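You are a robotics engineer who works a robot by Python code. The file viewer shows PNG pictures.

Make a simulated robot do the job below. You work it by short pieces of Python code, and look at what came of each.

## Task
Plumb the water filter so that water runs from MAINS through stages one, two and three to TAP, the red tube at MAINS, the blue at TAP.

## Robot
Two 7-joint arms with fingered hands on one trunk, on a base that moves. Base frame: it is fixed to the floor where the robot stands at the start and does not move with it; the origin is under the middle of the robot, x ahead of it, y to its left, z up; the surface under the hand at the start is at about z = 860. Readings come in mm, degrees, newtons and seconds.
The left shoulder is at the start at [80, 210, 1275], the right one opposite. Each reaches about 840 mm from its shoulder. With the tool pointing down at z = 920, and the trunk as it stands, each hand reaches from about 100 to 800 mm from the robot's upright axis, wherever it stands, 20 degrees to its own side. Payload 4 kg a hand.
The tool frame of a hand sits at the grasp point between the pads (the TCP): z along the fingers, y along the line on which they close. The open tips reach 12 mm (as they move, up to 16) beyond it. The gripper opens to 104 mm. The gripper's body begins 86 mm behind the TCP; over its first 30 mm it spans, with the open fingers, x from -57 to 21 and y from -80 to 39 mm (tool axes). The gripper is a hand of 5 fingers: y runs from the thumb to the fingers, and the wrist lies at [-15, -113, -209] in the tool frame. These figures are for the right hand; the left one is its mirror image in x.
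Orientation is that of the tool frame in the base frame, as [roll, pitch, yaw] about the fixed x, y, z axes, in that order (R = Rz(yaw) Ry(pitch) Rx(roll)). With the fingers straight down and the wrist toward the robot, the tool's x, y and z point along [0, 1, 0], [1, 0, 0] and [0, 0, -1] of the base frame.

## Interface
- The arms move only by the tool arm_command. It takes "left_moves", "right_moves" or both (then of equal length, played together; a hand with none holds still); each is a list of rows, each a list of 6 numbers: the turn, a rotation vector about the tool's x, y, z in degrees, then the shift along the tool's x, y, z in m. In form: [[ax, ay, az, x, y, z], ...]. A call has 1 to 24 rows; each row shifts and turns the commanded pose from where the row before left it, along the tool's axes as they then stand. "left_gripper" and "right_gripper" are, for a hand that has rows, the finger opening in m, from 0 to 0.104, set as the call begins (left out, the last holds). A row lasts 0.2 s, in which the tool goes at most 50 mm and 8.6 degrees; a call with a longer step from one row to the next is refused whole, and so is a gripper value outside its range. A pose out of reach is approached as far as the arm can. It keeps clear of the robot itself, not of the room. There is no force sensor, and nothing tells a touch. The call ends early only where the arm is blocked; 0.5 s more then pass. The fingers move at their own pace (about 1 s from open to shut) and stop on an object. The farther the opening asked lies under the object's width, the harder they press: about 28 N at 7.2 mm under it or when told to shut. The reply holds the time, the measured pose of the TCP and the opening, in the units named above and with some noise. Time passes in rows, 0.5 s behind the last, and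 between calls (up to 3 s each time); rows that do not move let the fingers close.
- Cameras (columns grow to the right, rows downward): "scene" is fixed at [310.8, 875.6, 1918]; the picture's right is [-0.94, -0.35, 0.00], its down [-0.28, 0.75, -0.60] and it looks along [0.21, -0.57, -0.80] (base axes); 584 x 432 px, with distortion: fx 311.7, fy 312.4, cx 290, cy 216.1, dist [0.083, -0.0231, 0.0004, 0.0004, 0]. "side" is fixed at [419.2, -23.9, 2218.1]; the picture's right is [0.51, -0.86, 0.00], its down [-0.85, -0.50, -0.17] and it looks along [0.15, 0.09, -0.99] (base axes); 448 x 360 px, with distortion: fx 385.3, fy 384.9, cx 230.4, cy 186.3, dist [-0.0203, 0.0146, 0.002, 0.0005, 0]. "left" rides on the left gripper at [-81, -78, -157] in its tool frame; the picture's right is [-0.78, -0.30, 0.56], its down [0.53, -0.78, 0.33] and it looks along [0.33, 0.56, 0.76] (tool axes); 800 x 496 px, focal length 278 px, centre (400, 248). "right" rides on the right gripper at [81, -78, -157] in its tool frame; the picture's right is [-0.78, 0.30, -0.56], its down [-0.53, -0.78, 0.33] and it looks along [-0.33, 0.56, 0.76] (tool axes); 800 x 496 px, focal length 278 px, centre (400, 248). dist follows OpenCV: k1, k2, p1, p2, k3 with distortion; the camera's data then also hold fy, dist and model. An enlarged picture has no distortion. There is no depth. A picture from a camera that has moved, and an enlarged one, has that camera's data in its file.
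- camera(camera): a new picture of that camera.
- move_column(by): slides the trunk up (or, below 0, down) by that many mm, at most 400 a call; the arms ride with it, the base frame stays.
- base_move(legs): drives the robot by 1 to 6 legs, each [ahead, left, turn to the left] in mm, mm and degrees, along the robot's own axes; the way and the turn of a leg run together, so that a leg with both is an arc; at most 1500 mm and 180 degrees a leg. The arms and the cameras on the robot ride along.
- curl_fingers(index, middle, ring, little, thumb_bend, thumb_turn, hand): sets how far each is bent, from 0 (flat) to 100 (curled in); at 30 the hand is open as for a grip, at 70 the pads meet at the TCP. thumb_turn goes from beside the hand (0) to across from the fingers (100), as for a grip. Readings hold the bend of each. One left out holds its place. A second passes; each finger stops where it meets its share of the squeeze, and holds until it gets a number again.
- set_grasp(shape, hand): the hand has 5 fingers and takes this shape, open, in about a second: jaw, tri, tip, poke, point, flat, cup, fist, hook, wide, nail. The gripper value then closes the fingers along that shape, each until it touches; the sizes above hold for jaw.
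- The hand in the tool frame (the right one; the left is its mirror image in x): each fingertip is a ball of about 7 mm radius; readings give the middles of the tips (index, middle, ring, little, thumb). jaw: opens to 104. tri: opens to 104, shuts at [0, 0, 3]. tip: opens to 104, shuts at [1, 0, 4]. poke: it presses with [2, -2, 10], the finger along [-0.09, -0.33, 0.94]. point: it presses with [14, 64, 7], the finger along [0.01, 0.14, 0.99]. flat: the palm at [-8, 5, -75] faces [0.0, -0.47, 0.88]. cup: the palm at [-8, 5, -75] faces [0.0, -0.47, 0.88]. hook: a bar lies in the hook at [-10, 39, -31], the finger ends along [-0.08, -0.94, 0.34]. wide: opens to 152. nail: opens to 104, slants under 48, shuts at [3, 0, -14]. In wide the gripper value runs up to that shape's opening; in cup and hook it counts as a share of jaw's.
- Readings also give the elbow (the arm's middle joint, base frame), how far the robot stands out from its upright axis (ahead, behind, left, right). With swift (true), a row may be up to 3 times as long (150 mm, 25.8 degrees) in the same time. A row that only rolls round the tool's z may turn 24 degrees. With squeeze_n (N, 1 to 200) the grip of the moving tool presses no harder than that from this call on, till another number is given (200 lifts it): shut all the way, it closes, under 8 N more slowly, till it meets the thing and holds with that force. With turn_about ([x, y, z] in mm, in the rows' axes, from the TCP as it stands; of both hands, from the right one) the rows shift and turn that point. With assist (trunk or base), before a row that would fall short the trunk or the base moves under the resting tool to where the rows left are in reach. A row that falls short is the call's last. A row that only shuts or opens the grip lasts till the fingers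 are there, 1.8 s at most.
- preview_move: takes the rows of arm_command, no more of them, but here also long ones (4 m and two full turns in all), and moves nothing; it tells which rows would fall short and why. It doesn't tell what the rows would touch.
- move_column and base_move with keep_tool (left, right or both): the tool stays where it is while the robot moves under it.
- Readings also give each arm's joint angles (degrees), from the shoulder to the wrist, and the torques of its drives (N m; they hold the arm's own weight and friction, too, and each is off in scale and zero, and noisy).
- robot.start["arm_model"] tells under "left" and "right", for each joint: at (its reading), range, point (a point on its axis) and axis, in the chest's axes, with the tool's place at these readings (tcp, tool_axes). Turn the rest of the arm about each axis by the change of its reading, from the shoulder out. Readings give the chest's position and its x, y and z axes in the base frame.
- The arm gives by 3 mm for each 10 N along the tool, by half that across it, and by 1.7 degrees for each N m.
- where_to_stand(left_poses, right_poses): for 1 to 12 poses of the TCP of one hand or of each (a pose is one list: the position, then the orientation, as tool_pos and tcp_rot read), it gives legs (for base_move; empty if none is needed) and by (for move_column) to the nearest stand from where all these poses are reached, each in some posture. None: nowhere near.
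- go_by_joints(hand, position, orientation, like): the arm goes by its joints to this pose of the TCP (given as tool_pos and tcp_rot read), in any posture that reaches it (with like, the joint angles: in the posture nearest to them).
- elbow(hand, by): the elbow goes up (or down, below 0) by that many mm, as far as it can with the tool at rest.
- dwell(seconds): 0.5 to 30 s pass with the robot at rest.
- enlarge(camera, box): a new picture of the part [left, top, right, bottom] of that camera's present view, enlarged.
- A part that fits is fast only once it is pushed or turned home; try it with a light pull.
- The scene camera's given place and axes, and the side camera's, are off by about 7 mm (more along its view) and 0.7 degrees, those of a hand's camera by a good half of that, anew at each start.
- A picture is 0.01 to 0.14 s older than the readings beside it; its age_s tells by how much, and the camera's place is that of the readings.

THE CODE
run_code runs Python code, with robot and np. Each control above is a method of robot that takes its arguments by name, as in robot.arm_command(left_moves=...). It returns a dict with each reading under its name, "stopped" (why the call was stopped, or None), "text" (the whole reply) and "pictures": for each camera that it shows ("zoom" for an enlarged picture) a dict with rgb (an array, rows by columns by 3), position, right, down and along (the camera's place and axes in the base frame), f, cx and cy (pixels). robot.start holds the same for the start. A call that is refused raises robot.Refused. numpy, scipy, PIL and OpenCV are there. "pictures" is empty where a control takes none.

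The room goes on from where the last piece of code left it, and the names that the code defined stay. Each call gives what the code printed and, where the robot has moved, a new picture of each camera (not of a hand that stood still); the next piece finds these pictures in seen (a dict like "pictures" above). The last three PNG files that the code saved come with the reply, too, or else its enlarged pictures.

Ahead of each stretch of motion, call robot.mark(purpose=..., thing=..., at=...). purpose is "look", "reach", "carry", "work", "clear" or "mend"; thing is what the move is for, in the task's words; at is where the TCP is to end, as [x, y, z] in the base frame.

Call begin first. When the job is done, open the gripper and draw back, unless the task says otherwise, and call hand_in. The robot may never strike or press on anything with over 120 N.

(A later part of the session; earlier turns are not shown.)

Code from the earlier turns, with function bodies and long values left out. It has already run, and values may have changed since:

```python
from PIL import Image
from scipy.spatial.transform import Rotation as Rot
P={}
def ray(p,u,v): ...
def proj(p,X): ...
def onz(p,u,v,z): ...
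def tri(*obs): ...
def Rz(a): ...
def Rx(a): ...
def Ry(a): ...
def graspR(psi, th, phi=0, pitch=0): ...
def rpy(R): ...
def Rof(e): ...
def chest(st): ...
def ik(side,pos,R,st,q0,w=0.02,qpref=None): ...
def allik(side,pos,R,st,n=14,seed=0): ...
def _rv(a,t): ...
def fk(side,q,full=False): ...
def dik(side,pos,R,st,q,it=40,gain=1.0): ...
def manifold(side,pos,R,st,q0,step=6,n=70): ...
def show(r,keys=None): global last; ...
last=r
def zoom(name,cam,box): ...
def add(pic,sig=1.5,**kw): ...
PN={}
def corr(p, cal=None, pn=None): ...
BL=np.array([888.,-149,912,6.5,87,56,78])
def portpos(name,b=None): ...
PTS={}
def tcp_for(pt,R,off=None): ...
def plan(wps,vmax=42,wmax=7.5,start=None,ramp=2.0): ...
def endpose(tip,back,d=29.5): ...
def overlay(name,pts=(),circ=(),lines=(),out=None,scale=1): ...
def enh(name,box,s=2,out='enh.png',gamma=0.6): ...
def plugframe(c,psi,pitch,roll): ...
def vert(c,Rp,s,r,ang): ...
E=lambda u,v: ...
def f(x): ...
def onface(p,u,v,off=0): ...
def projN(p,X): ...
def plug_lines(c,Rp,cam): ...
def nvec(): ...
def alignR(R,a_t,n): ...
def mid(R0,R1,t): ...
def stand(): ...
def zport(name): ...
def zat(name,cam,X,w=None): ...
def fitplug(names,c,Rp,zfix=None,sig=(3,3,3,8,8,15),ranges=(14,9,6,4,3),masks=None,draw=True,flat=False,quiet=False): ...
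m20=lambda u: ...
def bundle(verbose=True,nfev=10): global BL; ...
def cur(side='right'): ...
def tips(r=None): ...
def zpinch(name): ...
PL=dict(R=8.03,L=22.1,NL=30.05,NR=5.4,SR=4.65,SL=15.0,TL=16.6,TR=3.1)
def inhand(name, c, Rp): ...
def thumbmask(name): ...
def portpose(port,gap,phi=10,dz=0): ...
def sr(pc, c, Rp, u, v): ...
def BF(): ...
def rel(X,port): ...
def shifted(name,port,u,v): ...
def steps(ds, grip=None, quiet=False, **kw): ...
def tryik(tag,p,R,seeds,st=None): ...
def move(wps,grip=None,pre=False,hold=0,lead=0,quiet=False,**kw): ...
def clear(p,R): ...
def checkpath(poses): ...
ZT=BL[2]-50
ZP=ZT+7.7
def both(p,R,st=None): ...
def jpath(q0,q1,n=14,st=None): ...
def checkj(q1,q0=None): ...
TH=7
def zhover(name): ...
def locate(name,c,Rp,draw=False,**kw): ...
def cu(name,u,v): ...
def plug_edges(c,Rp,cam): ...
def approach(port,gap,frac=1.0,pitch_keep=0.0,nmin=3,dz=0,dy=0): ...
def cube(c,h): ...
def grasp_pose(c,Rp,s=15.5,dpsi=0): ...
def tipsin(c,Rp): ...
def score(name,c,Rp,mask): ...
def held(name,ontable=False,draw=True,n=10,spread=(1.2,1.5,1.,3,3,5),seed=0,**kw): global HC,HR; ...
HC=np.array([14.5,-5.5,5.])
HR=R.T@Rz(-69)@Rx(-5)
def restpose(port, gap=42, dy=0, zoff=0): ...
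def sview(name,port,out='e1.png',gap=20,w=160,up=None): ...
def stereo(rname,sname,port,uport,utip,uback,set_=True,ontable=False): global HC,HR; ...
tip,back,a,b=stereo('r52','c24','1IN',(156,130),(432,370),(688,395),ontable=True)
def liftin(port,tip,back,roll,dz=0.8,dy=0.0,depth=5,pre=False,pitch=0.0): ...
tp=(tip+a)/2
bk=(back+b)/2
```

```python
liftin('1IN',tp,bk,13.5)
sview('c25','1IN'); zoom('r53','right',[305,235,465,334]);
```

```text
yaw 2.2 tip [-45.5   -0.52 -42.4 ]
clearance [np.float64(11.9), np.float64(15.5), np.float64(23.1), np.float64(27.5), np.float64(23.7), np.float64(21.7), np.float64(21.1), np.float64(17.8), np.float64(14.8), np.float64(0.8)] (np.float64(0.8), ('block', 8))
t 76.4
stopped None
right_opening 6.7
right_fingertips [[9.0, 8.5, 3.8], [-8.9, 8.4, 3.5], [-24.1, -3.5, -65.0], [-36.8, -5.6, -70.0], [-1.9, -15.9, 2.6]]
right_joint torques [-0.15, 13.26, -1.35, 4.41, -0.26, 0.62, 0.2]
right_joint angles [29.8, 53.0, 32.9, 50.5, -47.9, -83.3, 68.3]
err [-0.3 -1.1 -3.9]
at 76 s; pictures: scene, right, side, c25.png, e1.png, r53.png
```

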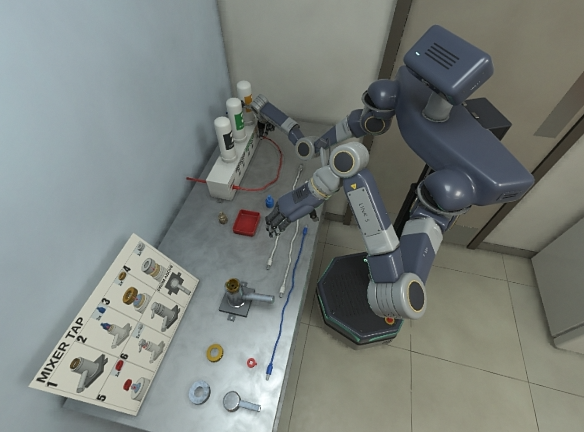

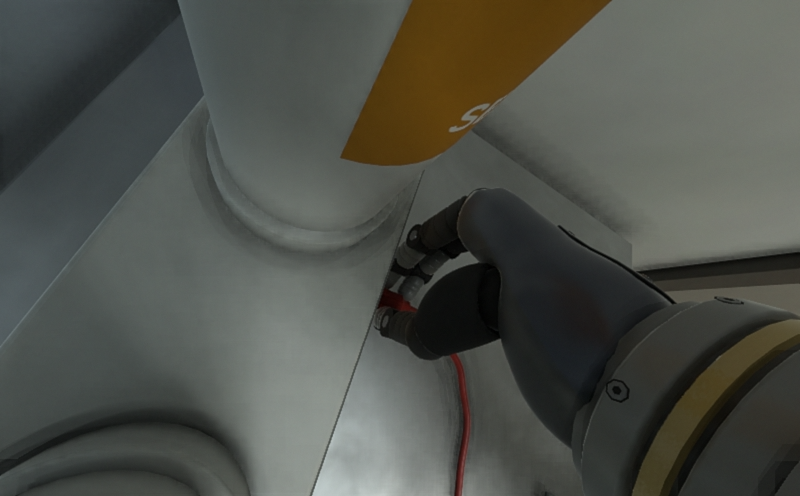

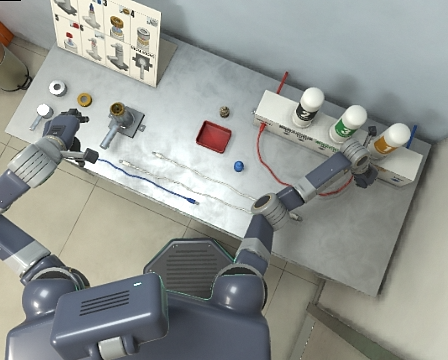

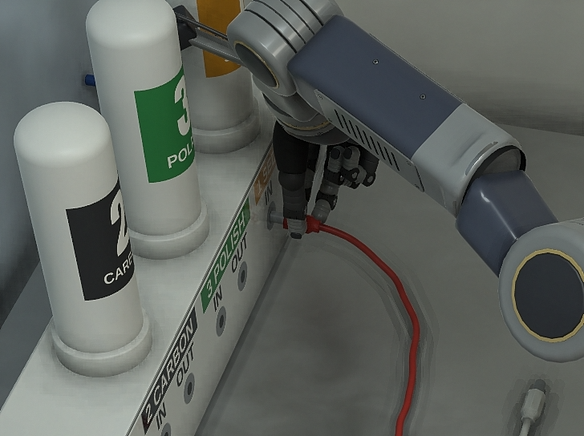

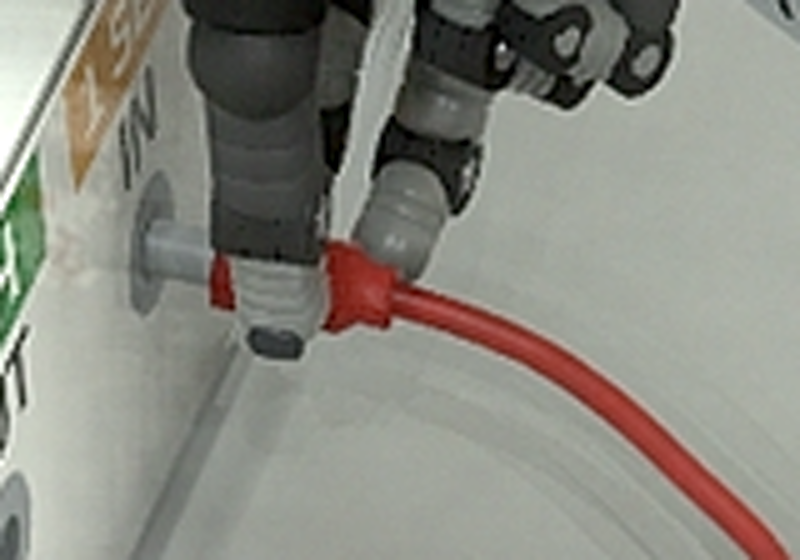

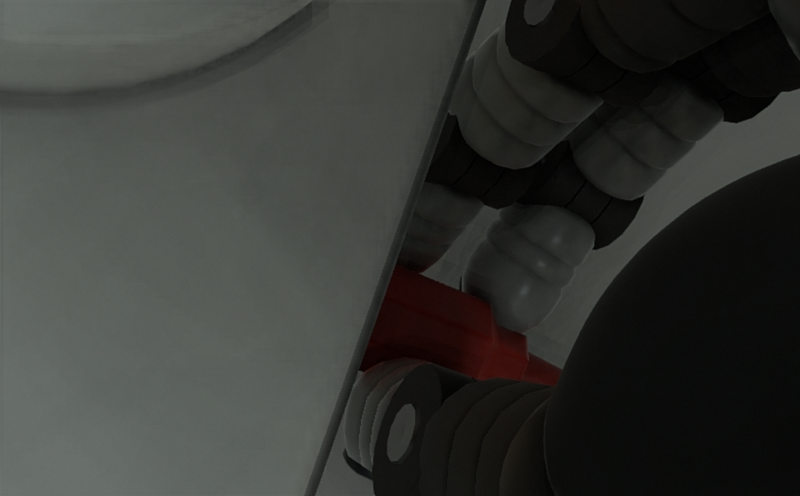

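```python
robot.mark(purpose="work",thing="red tube into stage one IN",at=[float(x) for x in cur()[0]+nvec()*15])
steps([(3,0.3,1.5),(4,0.3,.8),(4,0,0),(4,0,0),(4,0,0),(3,0,0),(2.5,0,0)],grip=0,squeeze_n=24)
sview('c26','1IN');
```

```text
t 78.3
stopped None
right_opening 3.9
right_fingertips [[8.4, 4.0, 4.7], [-9.2, 8.5, 3.3], [-24.3, -6.0, -61.4], [-35.8, -6.7, -66.6], [-7.8, -17.1, 2.4]]
right_joint torques [-4.71, 17.33, -2.12, 4.02, 2.17, 3.39, 0.68]
moved [13.8 -2.6  5.9] asked [24.5  0.6  2.3]
at 78 s; pictures: scene, right, left, side, c26.png, e1.png
```

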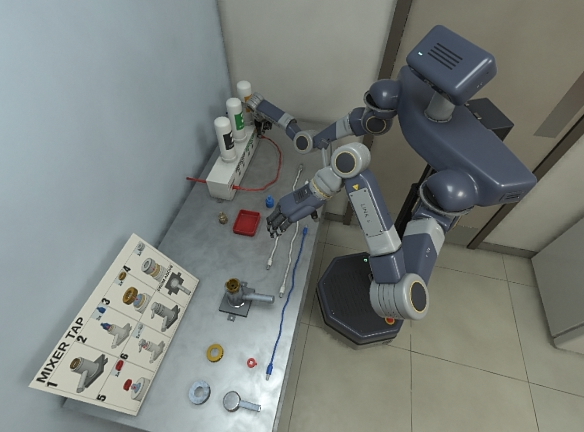

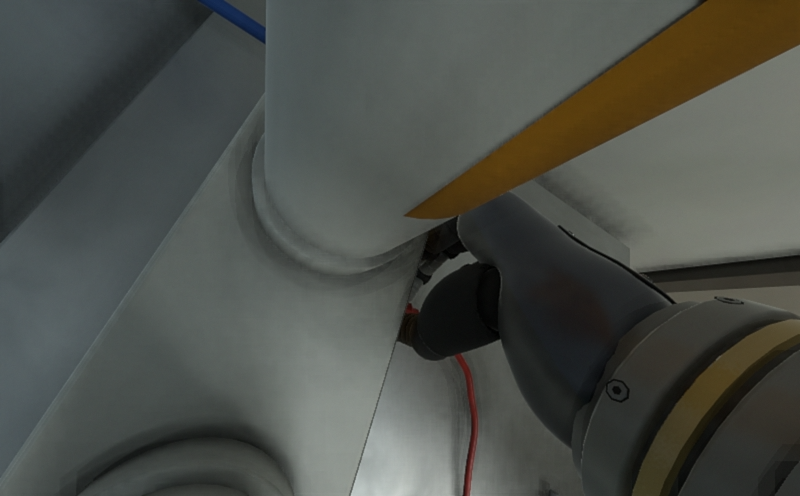

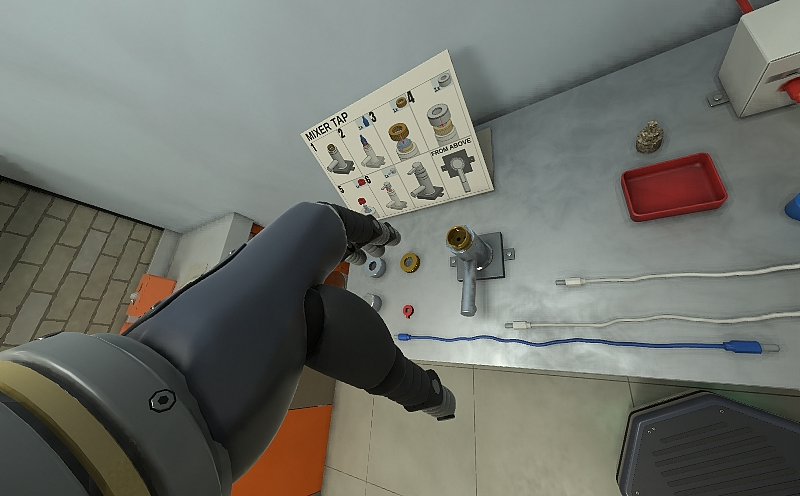

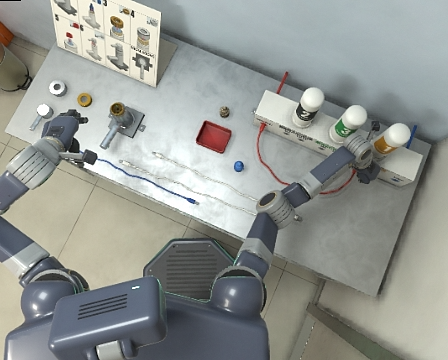

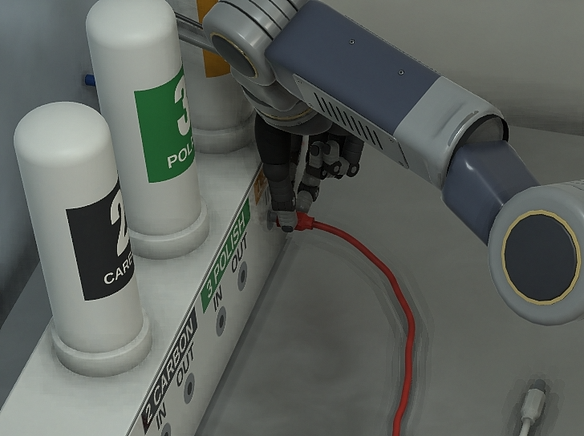

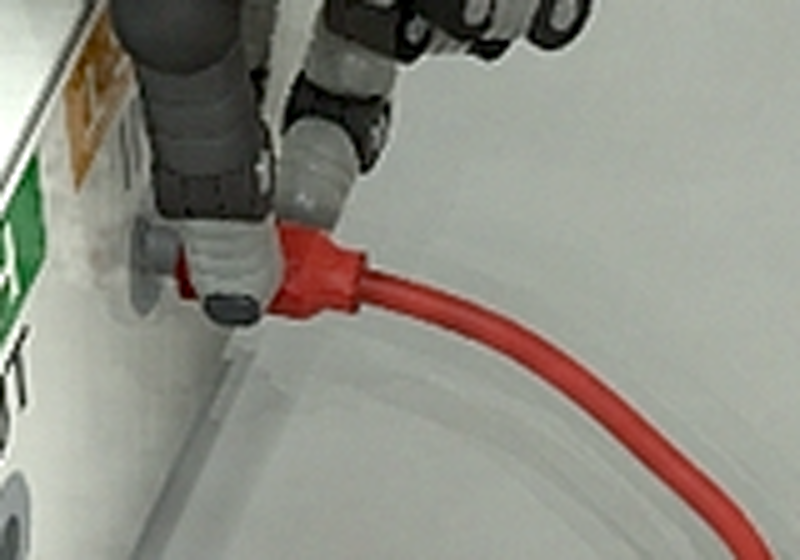

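```python
robot.mark(purpose="mend",thing="red tube into stage one IN",at=[float(x) for x in cur()[0]-nvec()*9+[0,0,-7]])
steps([(-5,0,0),(-5,0,0),(-5,0,-1),(-5.5,0,-3)],grip=32)
sview('c27','1IN'); zoom('r54','right',[305,235,465,334]); print([rel(t,'1IN') for t in tips()])
```

```text
t 79.6
stopped None
right_opening 32.1
right_fingertips [[8.0, 24.3, 4.5], [-8.8, 23.5, 4.1], [-25.4, -6.3, -57.2], [-36.7, -8.2, -62.9], [-0.9, -25.6, 3.6]]
right_joint torques [0.31, 12.59, -1.11, 4.02, -0.41, 0.13, 0.1]
moved [-8.5  3.1 -9. ] asked [-20.5   0.   -4. ]
[array([-16.46, -28.7 ,  -8.51]), array([-33.03, -25.95,  -9.43]), array([-53.04,  -6.04,  54.79]), array([-64.63,  -3.85,  59.75]), array([-20.23,  20.9 ,   1.25])]
at 80 s; pictures: scene, right, left, side, c27.png, e1.png, r54.png
```

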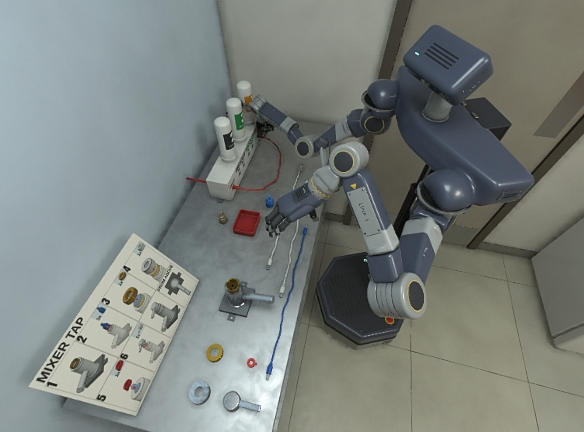

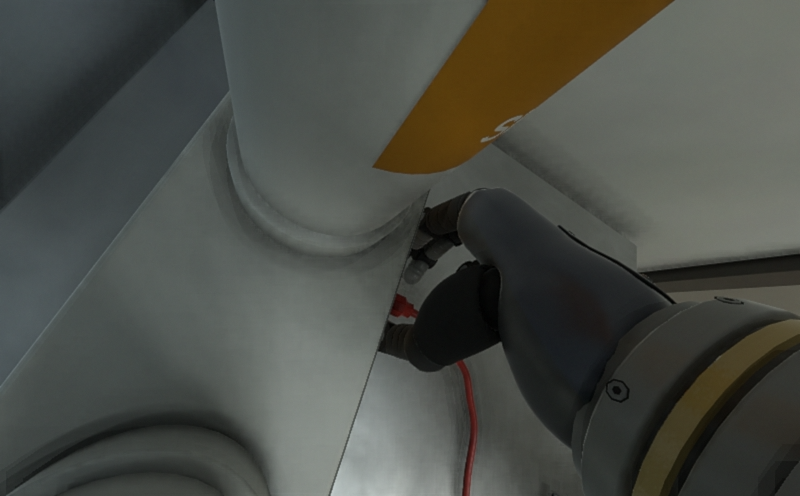

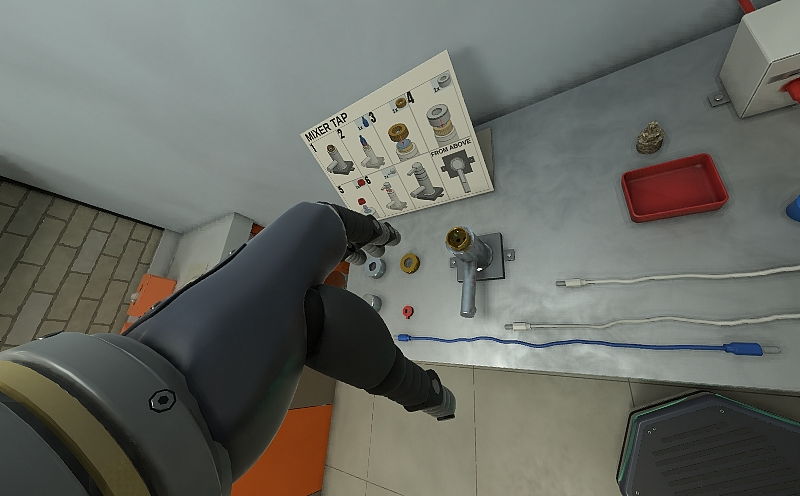

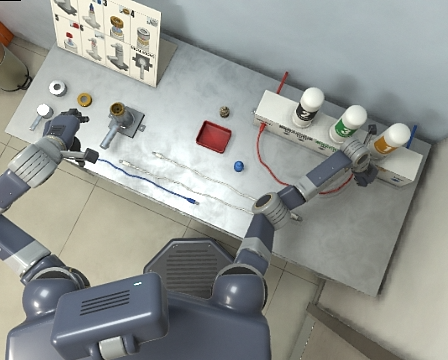

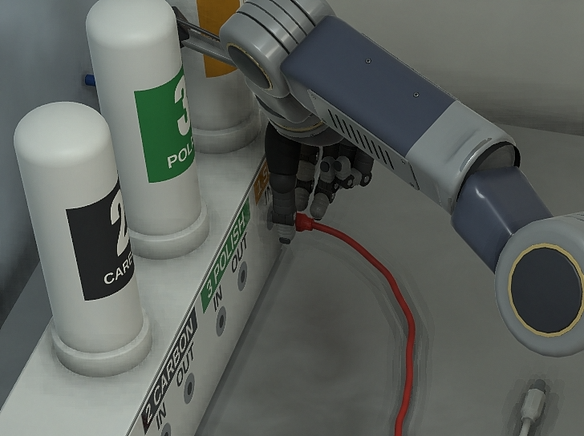

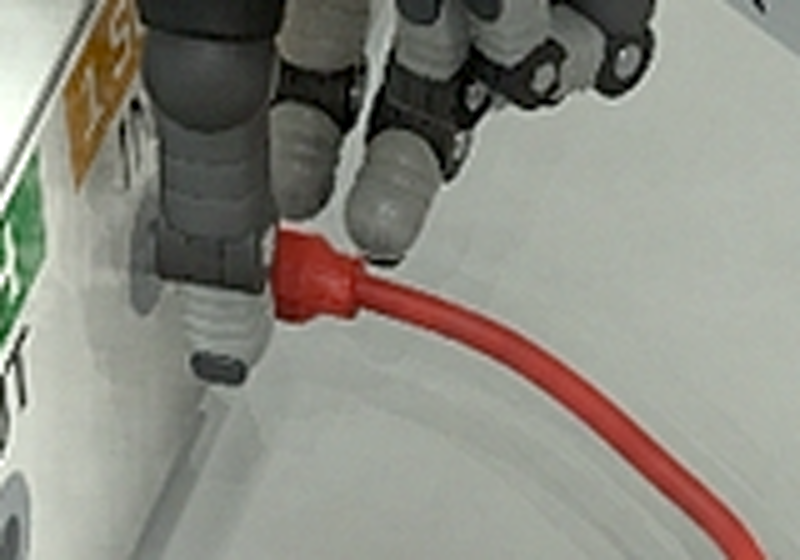

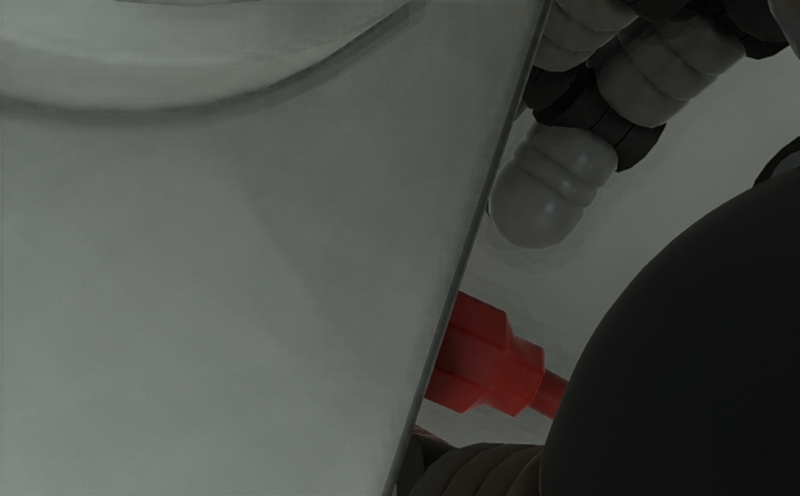

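```python
robot.mark(purpose="work",thing="red tube into stage one IN",at=[float(x) for x in cur()[0]+nvec()*7])
steps([(-.5,0,1),(0,0,0),(0,0,0),(0,0,0),(4,0,0),(4,0,0),(4,0,0),(4,0,0),(3,0,0)],grip=0,squeeze_n=26)
sview('c28','1IN'); print([rel(t,'1IN') for t in tips()])
```

```text
t 81.9
stopped None
right_opening 4.8
right_fingertips [[7.7, 5.3, 4.1], [-11.7, 7.3, 3.9], [-25.3, -6.8, -63.0], [-35.4, -8.4, -68.0], [-4.3, -19.3, 2.8]]
right_joint torques [-3.47, 17.83, -2.26, 4.77, 1.46, 2.62, 0.55]
moved [ 9.1 -2.3  1.1] asked [18.5  0.   1. ]
[array([ -5.84, -12.53,  -3.48]), array([-25.28, -12.05,  -5.1 ]), array([-43.59,  -8.86,  62.09]), array([-53.88,  -6.93,  66.55]), array([-15.12,  12.74,   1.68])]
at 82 s; pictures: scene, right, side, c28.png, e1.png
```

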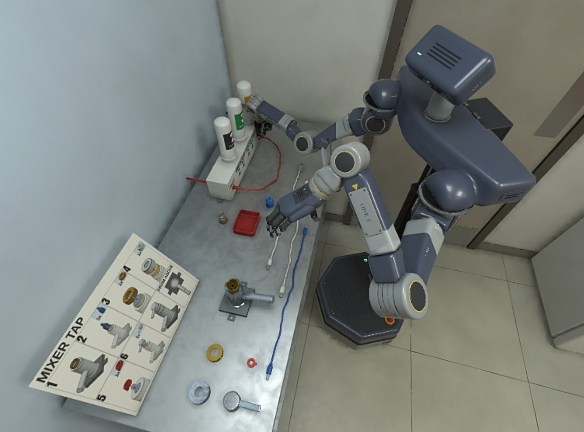

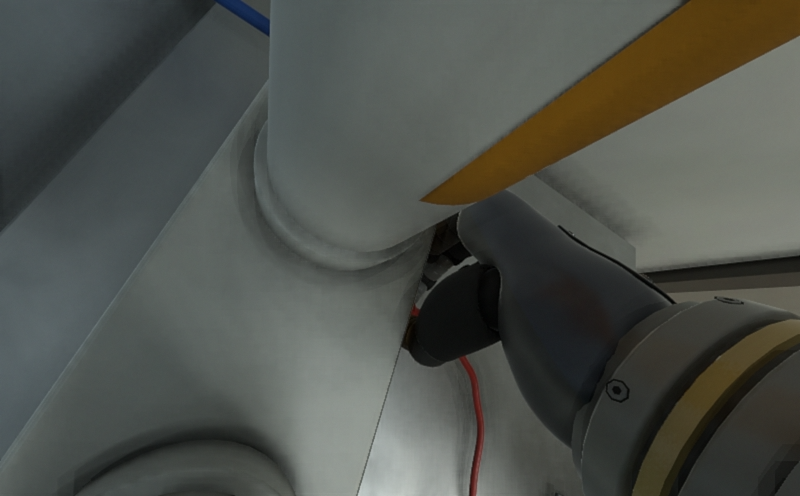

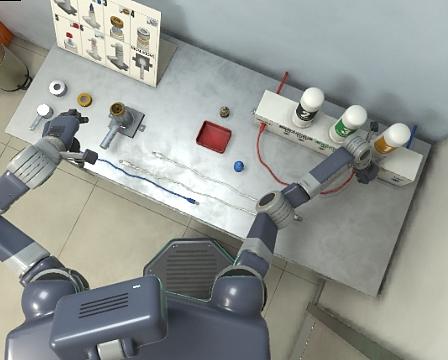

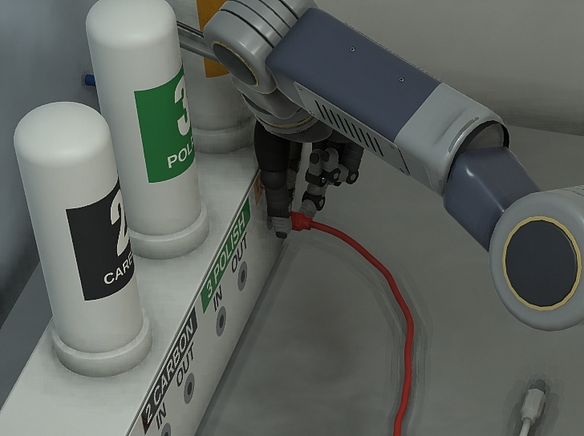

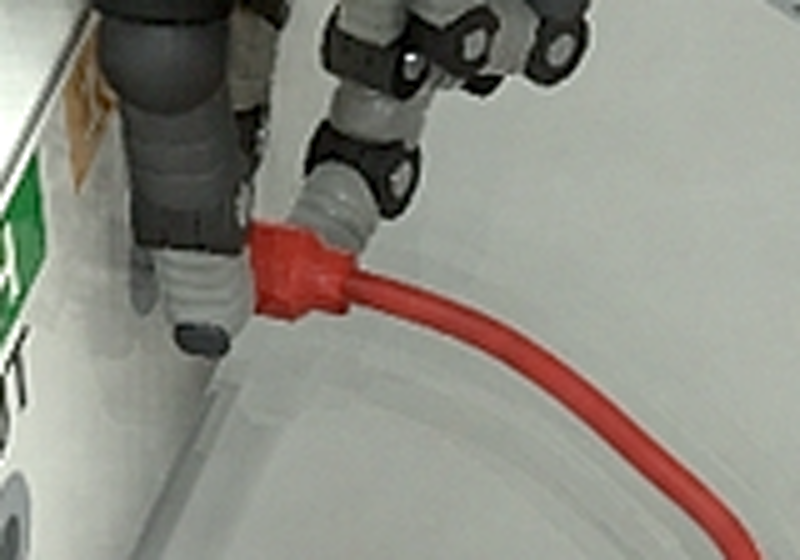

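```python
robot.mark(purpose="mend",thing="red tube into stage one IN",at=[float(x) for x in cur()[0]-nvec()*7])
steps([(-5,0,0),(-6,0,0),(-6.5,0,0.5)],grip=26)
print([rel(t,'1IN') for t in tips()])
steps([(0,0,0)]*6,grip=0,squeeze_n=28); print([rel(t,'1IN') for t in tips()])
sview('c29','1IN');
```

```text
t 83.1
stopped None
right_opening 26.4
right_fingertips [[8.3, 20.8, 4.0], [-9.0, 21.0, 4.1], [-25.1, -7.9, -57.2], [-37.1, -7.8, -63.6], [0.1, -22.0, 3.2]]
right_joint torques [0.68, 12.89, -1.15, 4.15, -0.44, 0.2, 0.11]
moved [-8.1  2.   0.4] asked [-17.5   0.    0.5]
[array([-14.86, -25.72,  -5.82]), array([-31.97, -23.83,  -7.46]), array([-51.61,  -4.88,  56.63]), array([-64.18,  -4.71,  61.82]), array([-18.72,  16.88,   2.53])]
t 85.8
stopped None
right_opening 1.2
right_fingertips [[8.1, 5.7, 3.4], [-9.1, 5.3, 3.6], [-24.8, -4.7, -64.6], [-37.2, -6.5, -70.9], [-0.4, -18.2, 2.6]]
right_joint torques [-0.19, 13.28, -1.35, 4.47, -0.06, 0.6, 0.18]
moved [-1.8 -1.6 -0.1] asked [0 0 0]
[array([-15.41, -12.69,  -2.43]), array([-32.36, -10.17,  -4.02]), array([-54.12, -10.84,  63.23]), array([-66.87,  -8.71,  68.68]), array([-21.43,  11.52,   2.21])]
at 86 s; pictures: scene, right, side, c29.png, e1.png
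```

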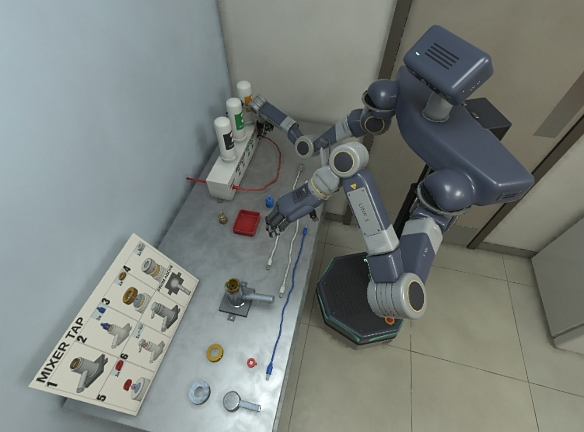

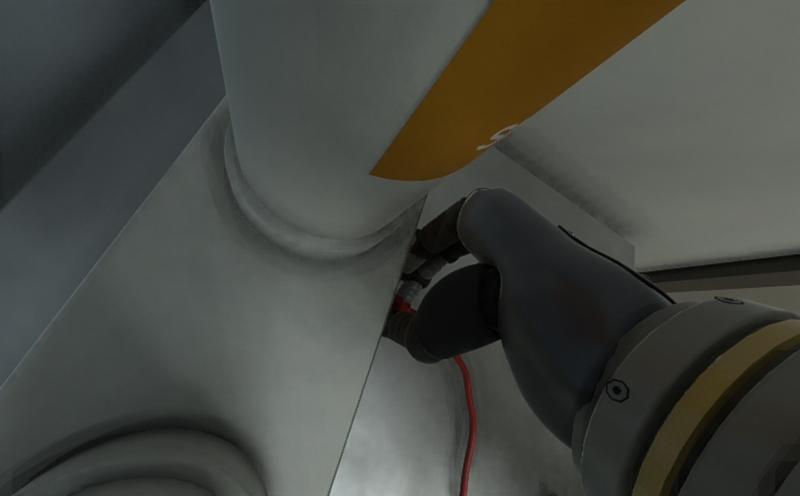

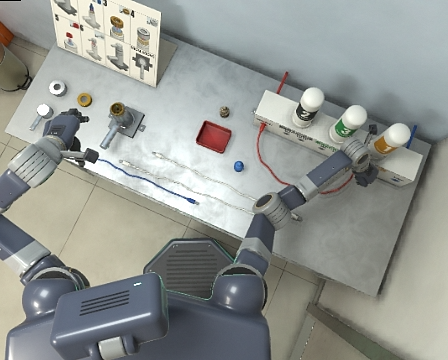

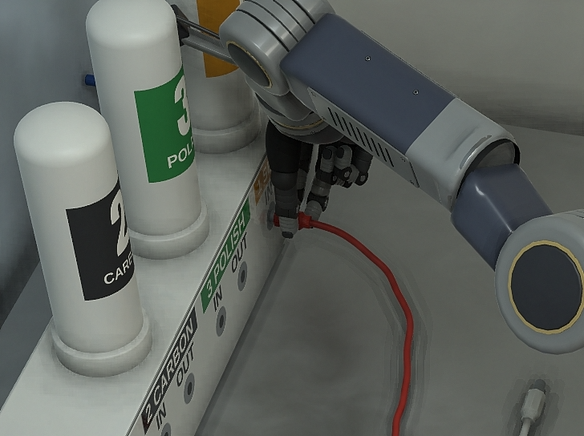

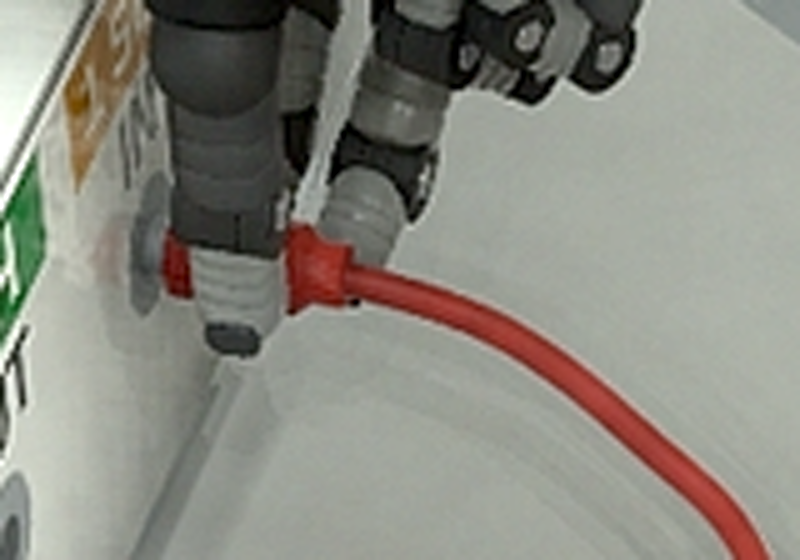

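```python
robot.mark(purpose="work",thing="red tube into stage one IN",at=[float(x) for x in cur()[0]+nvec()*5])
steps([(7,.8,0),(7,.7,0),(6,0,0)]); print([rel(t,'1IN') for t in tips()])
sview('c30','1IN');
```

```text
t 86.8
stopped None
right_opening 0.0
right_fingertips [[10.7, 4.6, 5.1], [-8.8, 5.4, 5.7], [-24.8, -4.5, -65.3], [-37.2, -6.5, -70.9], [-1.9, -18.5, 2.5]]
right_joint torques [-5.6, 20.7, -2.89, 5.13, 2.64, 4.44, 0.86]
moved [ 5.1 -2.   1.5] asked [20.   1.5  0. ]
[array([ -7.61, -13.74,  -2.42]), array([-26.95, -11.83,  -4.38]), array([-47.75, -13.04,  66.05]), array([-60.27, -10.48,  71.14]), array([-17.58,   9.96,   3.78])]
at 87 s; pictures: scene, right, left, side, c30.png, e1.png
```

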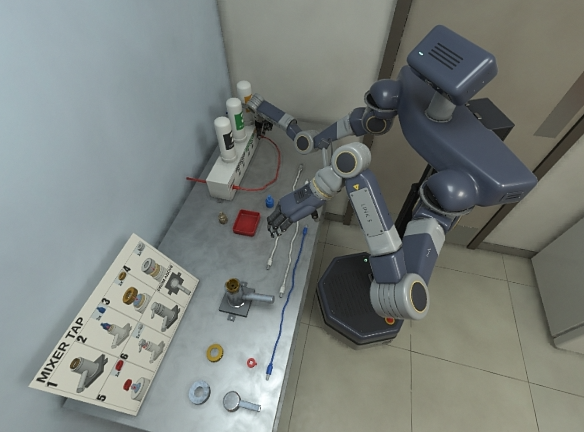

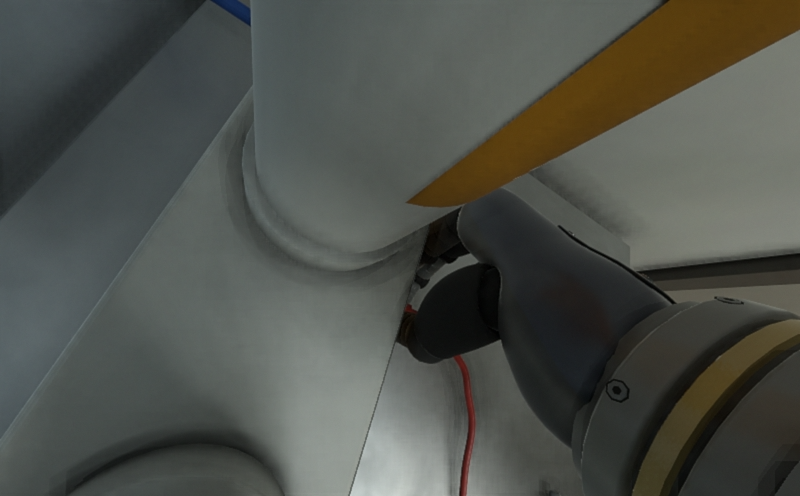

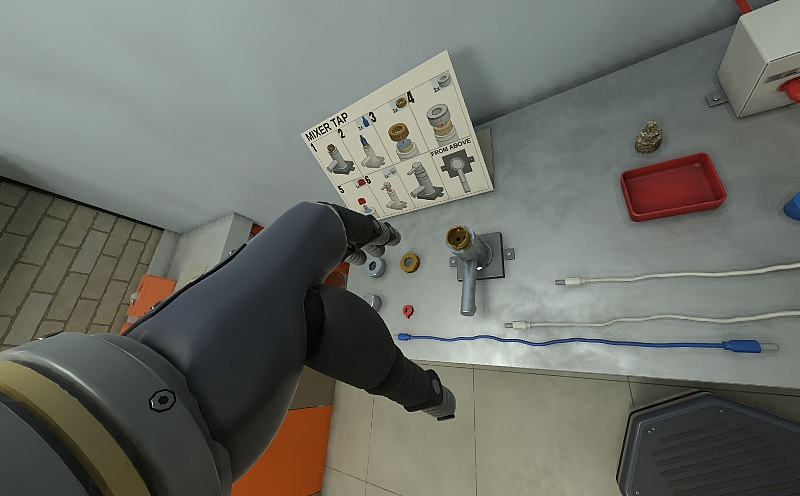

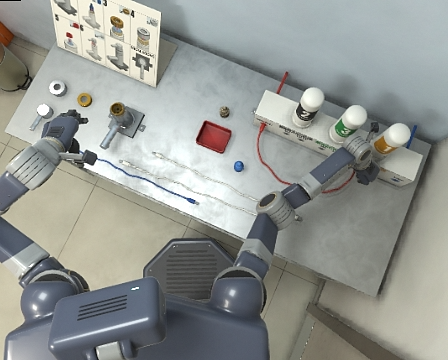

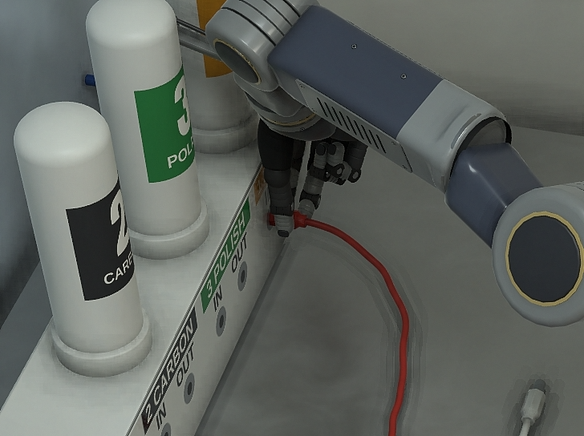

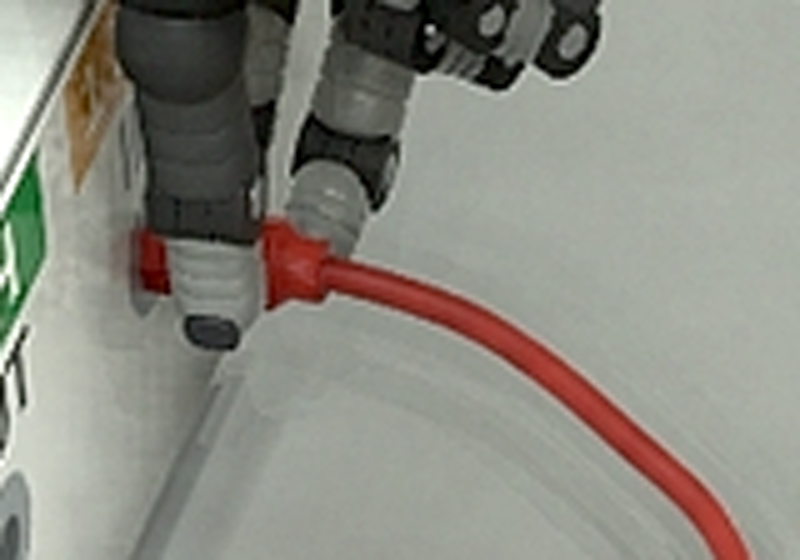

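```python
steps([(-7,0,0),(-7,0,0),(-4,0,0),(-2.5,0,0)])
sview('c31','1IN'); zoom('s9','side',[140,130,340,250]);
```

```text
t 88.1
stopped None
right_opening 0.0
right_fingertips [[9.7, 4.5, 5.2], [-8.8, 5.4, 5.7], [-24.8, -4.5, -65.3], [-37.2, -6.5, -70.9], [1.4, -18.1, 5.2]]
right_joint torques [-0.11, 10.8, -0.51, 3.76, -0.26, -0.66, -0.17]
moved [-1.9  3.2 -0.7] asked [-20.5   0.    0. ]
at 88 s; pictures: scene, left, side, c31.png, e1.png, s9.png
```

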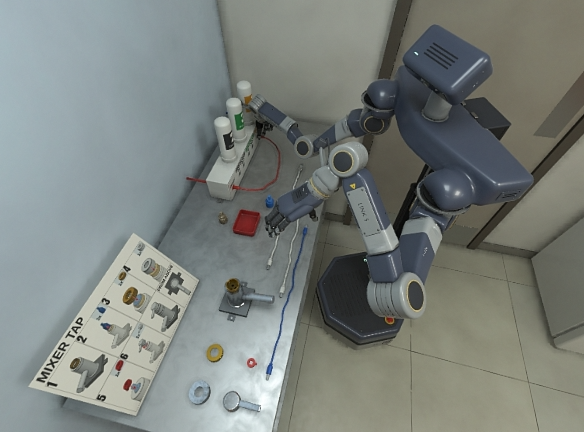

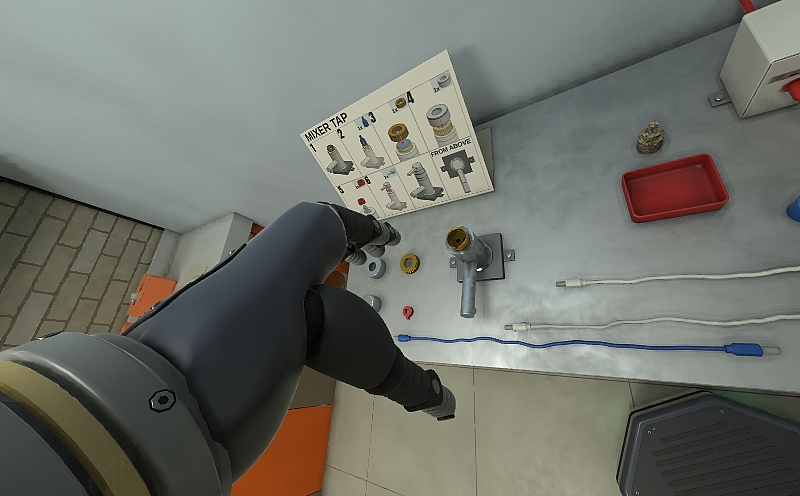

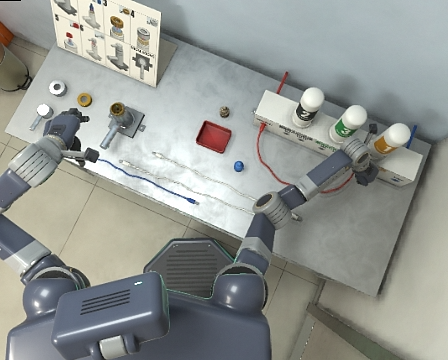

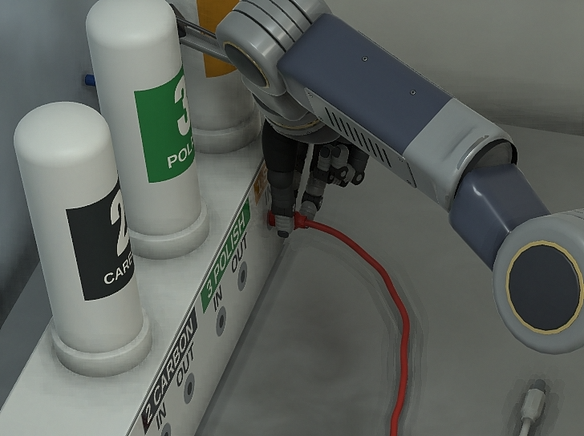

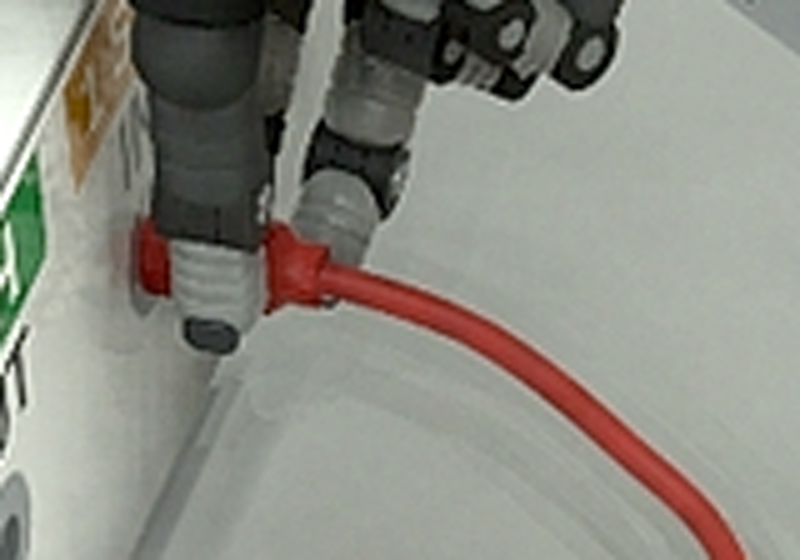

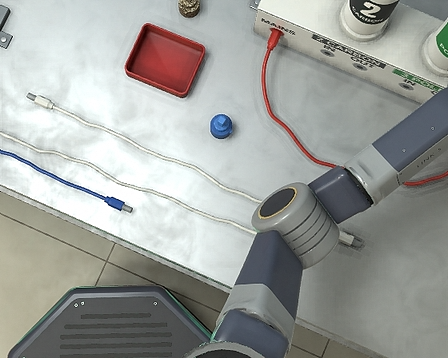

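```python
g,psi=endpose(PTS['w1Rt'],PTS['w1Rb'],16); cW,RW=plugframe([g[0],g[1],ZP],psi,0,0)
pt,R=grasp_pose(cW,RW,15.5); p0,R0=cur(); n=nvec()
wp=[(p0-n*12+[0,0,14],R0),(p0-n*65+[0,3,48],mid(R0,R,.06)),(np.array([720,-205,950.]),mid(R0,R,.55)),(pt+[0,0,38],R)]
checkpath(move(wp+[(pt,R)],pre=True,lead=2))
robot.mark(purpose="reach",thing="first white tube",at=[float(x) for x in pt])
r=move(wp,grip=30,lead=2)
zhover('r55'); c55,R55=locate('r55',cW,RW,draw=True,ranges=(22,14,9,6,4,3)); sview('c32','1IN');
```

```text
18 rows; every row is in reach
clearance [np.float64(7.8), np.float64(14.1), np.float64(21.7), np.float64(36.8), np.float64(46.8), np.float64(58.6), np.float64(64.6), np.float64(69.9), np.float64(77.6), np.float64(89.0), np.float64(96.8), np.float64(104.0), np.float64(107.7), np.float64(110.0), np.float64(105.5), np.float64(104.7), np.float64(104.7)] (np.float64(7.8), ('block', 8))
t 92.7
stopped None
right_tool_pos [637.9, -157.7, 910.2]
right_tcp_rot [176.6, -7.2, -84.3]
right_opening 31.2
right_joint angles [-8.7, 56.8, 84.4, 78.3, -89.4, -113.1, 134.0]
right_elbow [523.1, 86.5, 1108.4]
rows 17 err [-3.27  0.4   0.42] [-0.25  0.35 -0.23]
['r55'] front [ 644.21 -171.72  867.49] yaw/pitch/roll [-84.03   0.     0.76] inl 88 / 133 sd [0.07 0.08 0.1  0.42 0.19 1.65]
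at 93 s; pictures: scene, right, side, o_r55.png, c32.png, e1.png
```

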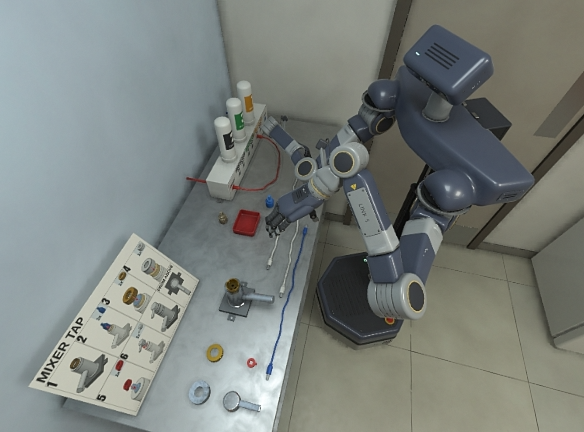

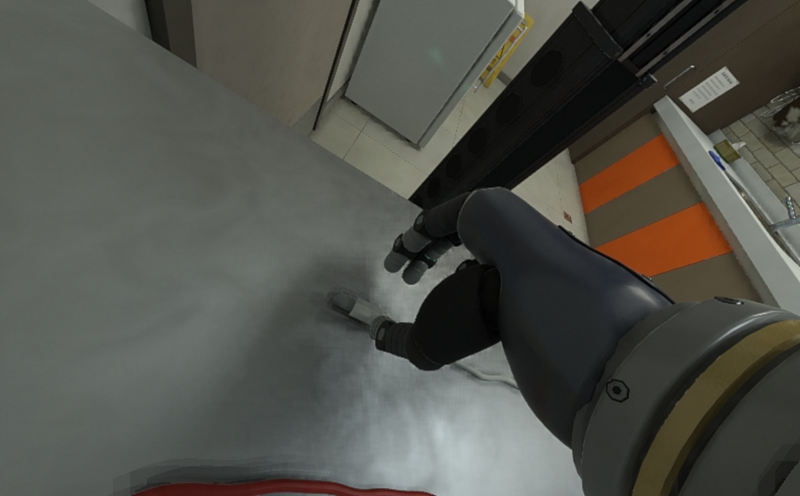

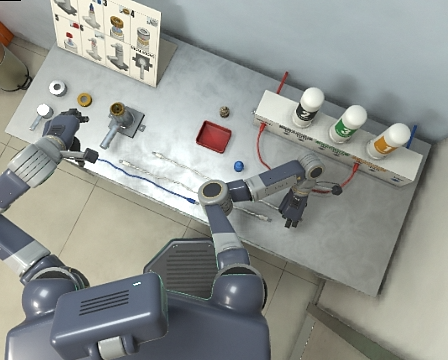

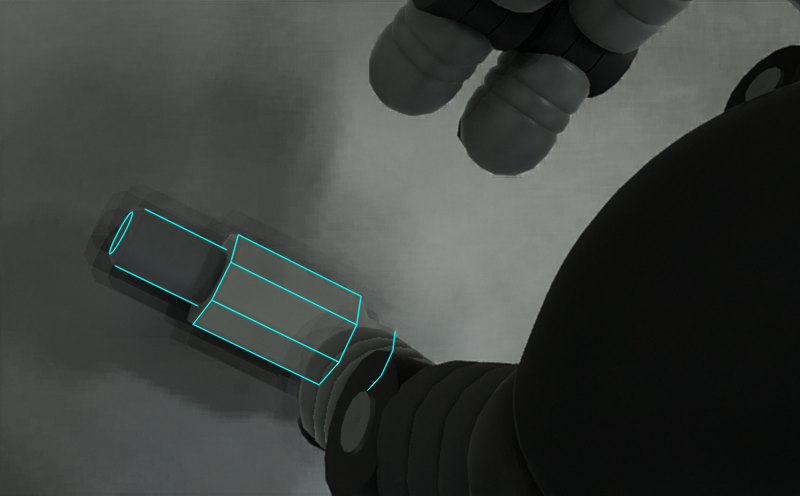

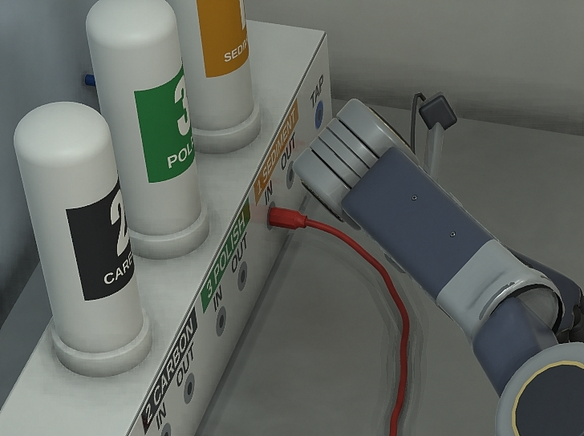

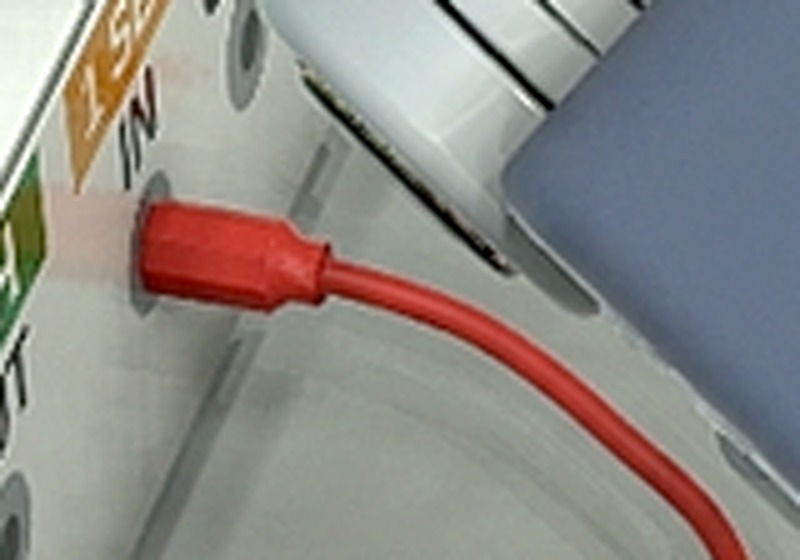

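```python
CMD=[cur()[0].copy(),cur()[1].copy()]; CMD[0][2]-=0.2
def torows(poses): return [[float(x) for x in np.r_[np.degrees(Rot.from_matrix(A.T@B).as_rotvec()),A.T@(b-a)/1000]] for (a,A),(b,B) in zip(poses[:-1],poses[1:])]
def run(rows,free=0.0,grip=None,keys=None,**kw):
    if grip is not None: kw['right_gripper']=grip/1000
    r=robot.arm_command(right_moves=rows,**kw); show(r,keys or ['t','stopped','right_tool_pos','right_opening','right_fingertips','right_joint angles','right_joint torques'])
    for w in rows: CMD[0]=CMD[0]+CMD[1]@np.array(w[3:])*1000; CMD[1]=CMD[1]@Rot.from_rotvec(np.radians(w[:3])).as_matrix()
    p,R=cur(); e=p-CMD[0]; er=Rot.from_matrix(R@CMD[1].T).as_rotvec()
    print('rows',len(rows),'meas-cmd (block axes)',(BF().T@e).round(1),np.degrees(BF().T@er).round(2))
    if r['stopped']: CMD[0],CMD[1]=p,R
    else: CMD[0]=CMD[0]+free*e; CMD[1]=Rot.from_rotvec(free*er).as_matrix()@CMD[1]
    return r
def move(wps,pre=False,hold=0,lead=0,**kw):
    pk={k:kw.pop(k) for k in ('vmax','wmax','ramp') if k in kw}
    rows,poses=plan(wps,start=(CMD[0],CMD[1]),**pk); rows=[[0]*6]*lead+rows+[[0]*6]*hold
    if pre:
        print(len(rows),'rows;',robot.preview_move(right_moves=rows[:24])['text'].split('\n')[0]); return poses
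    assert len(rows)<=24,len(rows)
    return run(rows,**kw)
def steps(ds,**kw):
    return run([[0,0,0]+[float(x) for x in CMD[1].T@BF()@np.array(d,float)/1000] for d in ds],**kw)
ZG=ZT+11.8
def grasp_pose(c,Rp,s=15.5,dpsi=0):
    psi=np.degrees(np.arctan2(Rp[1,0],Rp[0,0])); R=graspR(psi+dpsi,TH,-3); pt=tcp_for(c-s*Rp[:,0],R); pt[2]=ZG; return pt,R
print(ZT,ZG)
cm=(c55*2+cW)/3; pt,R=grasp_pose(cm,R55,15.5)
move([(pt+[0,0,12],R),(pt,R)],vmax=16,ramp=2)
zpinch('r56'); c56,R56=fitplug('r56',c55,R55,flat=True,draw=False); print(tipsin(c56,R56))
```

```text
859.7837454714813 871.5837454714813
t 94.1
stopped None
right_tool_pos [643.5, -155.3, 874.5]
right_opening 31.2
right_fingertips [[9.2, 21.2, 3.5], [-8.5, 22.1, 3.7], [-24.6, -7.1, -54.5], [-36.1, -8.6, -62.1], [0.0, -23.5, 3.2]]
right_joint angles [-8.1, 61.0, 95.6, 73.4, -94.9, -102.3, 138.1]
right_joint torques [0.85, 8.62, -1.93, 1.68, -0.33, -0.42, 0.07]
rows 5 meas-cmd (block axes) [1.5 1.2 2.9] [-0.01 -0.12  0.47]
['r56'] front [ 643.89 -172.88  867.13] yaw/pitch/roll [-83.11  -0.01 -24.15] inl 72 / 152 sd [0.2  0.37 0.71 0.3  0.22 1.12]
[array([ -8.1, -19.6,   6.1]), array([-25.7, -20.5,   3.8]), array([-16.9,  25. ,   3. ])]
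at 94 s; pictures: scene, right, side, r56.png
```

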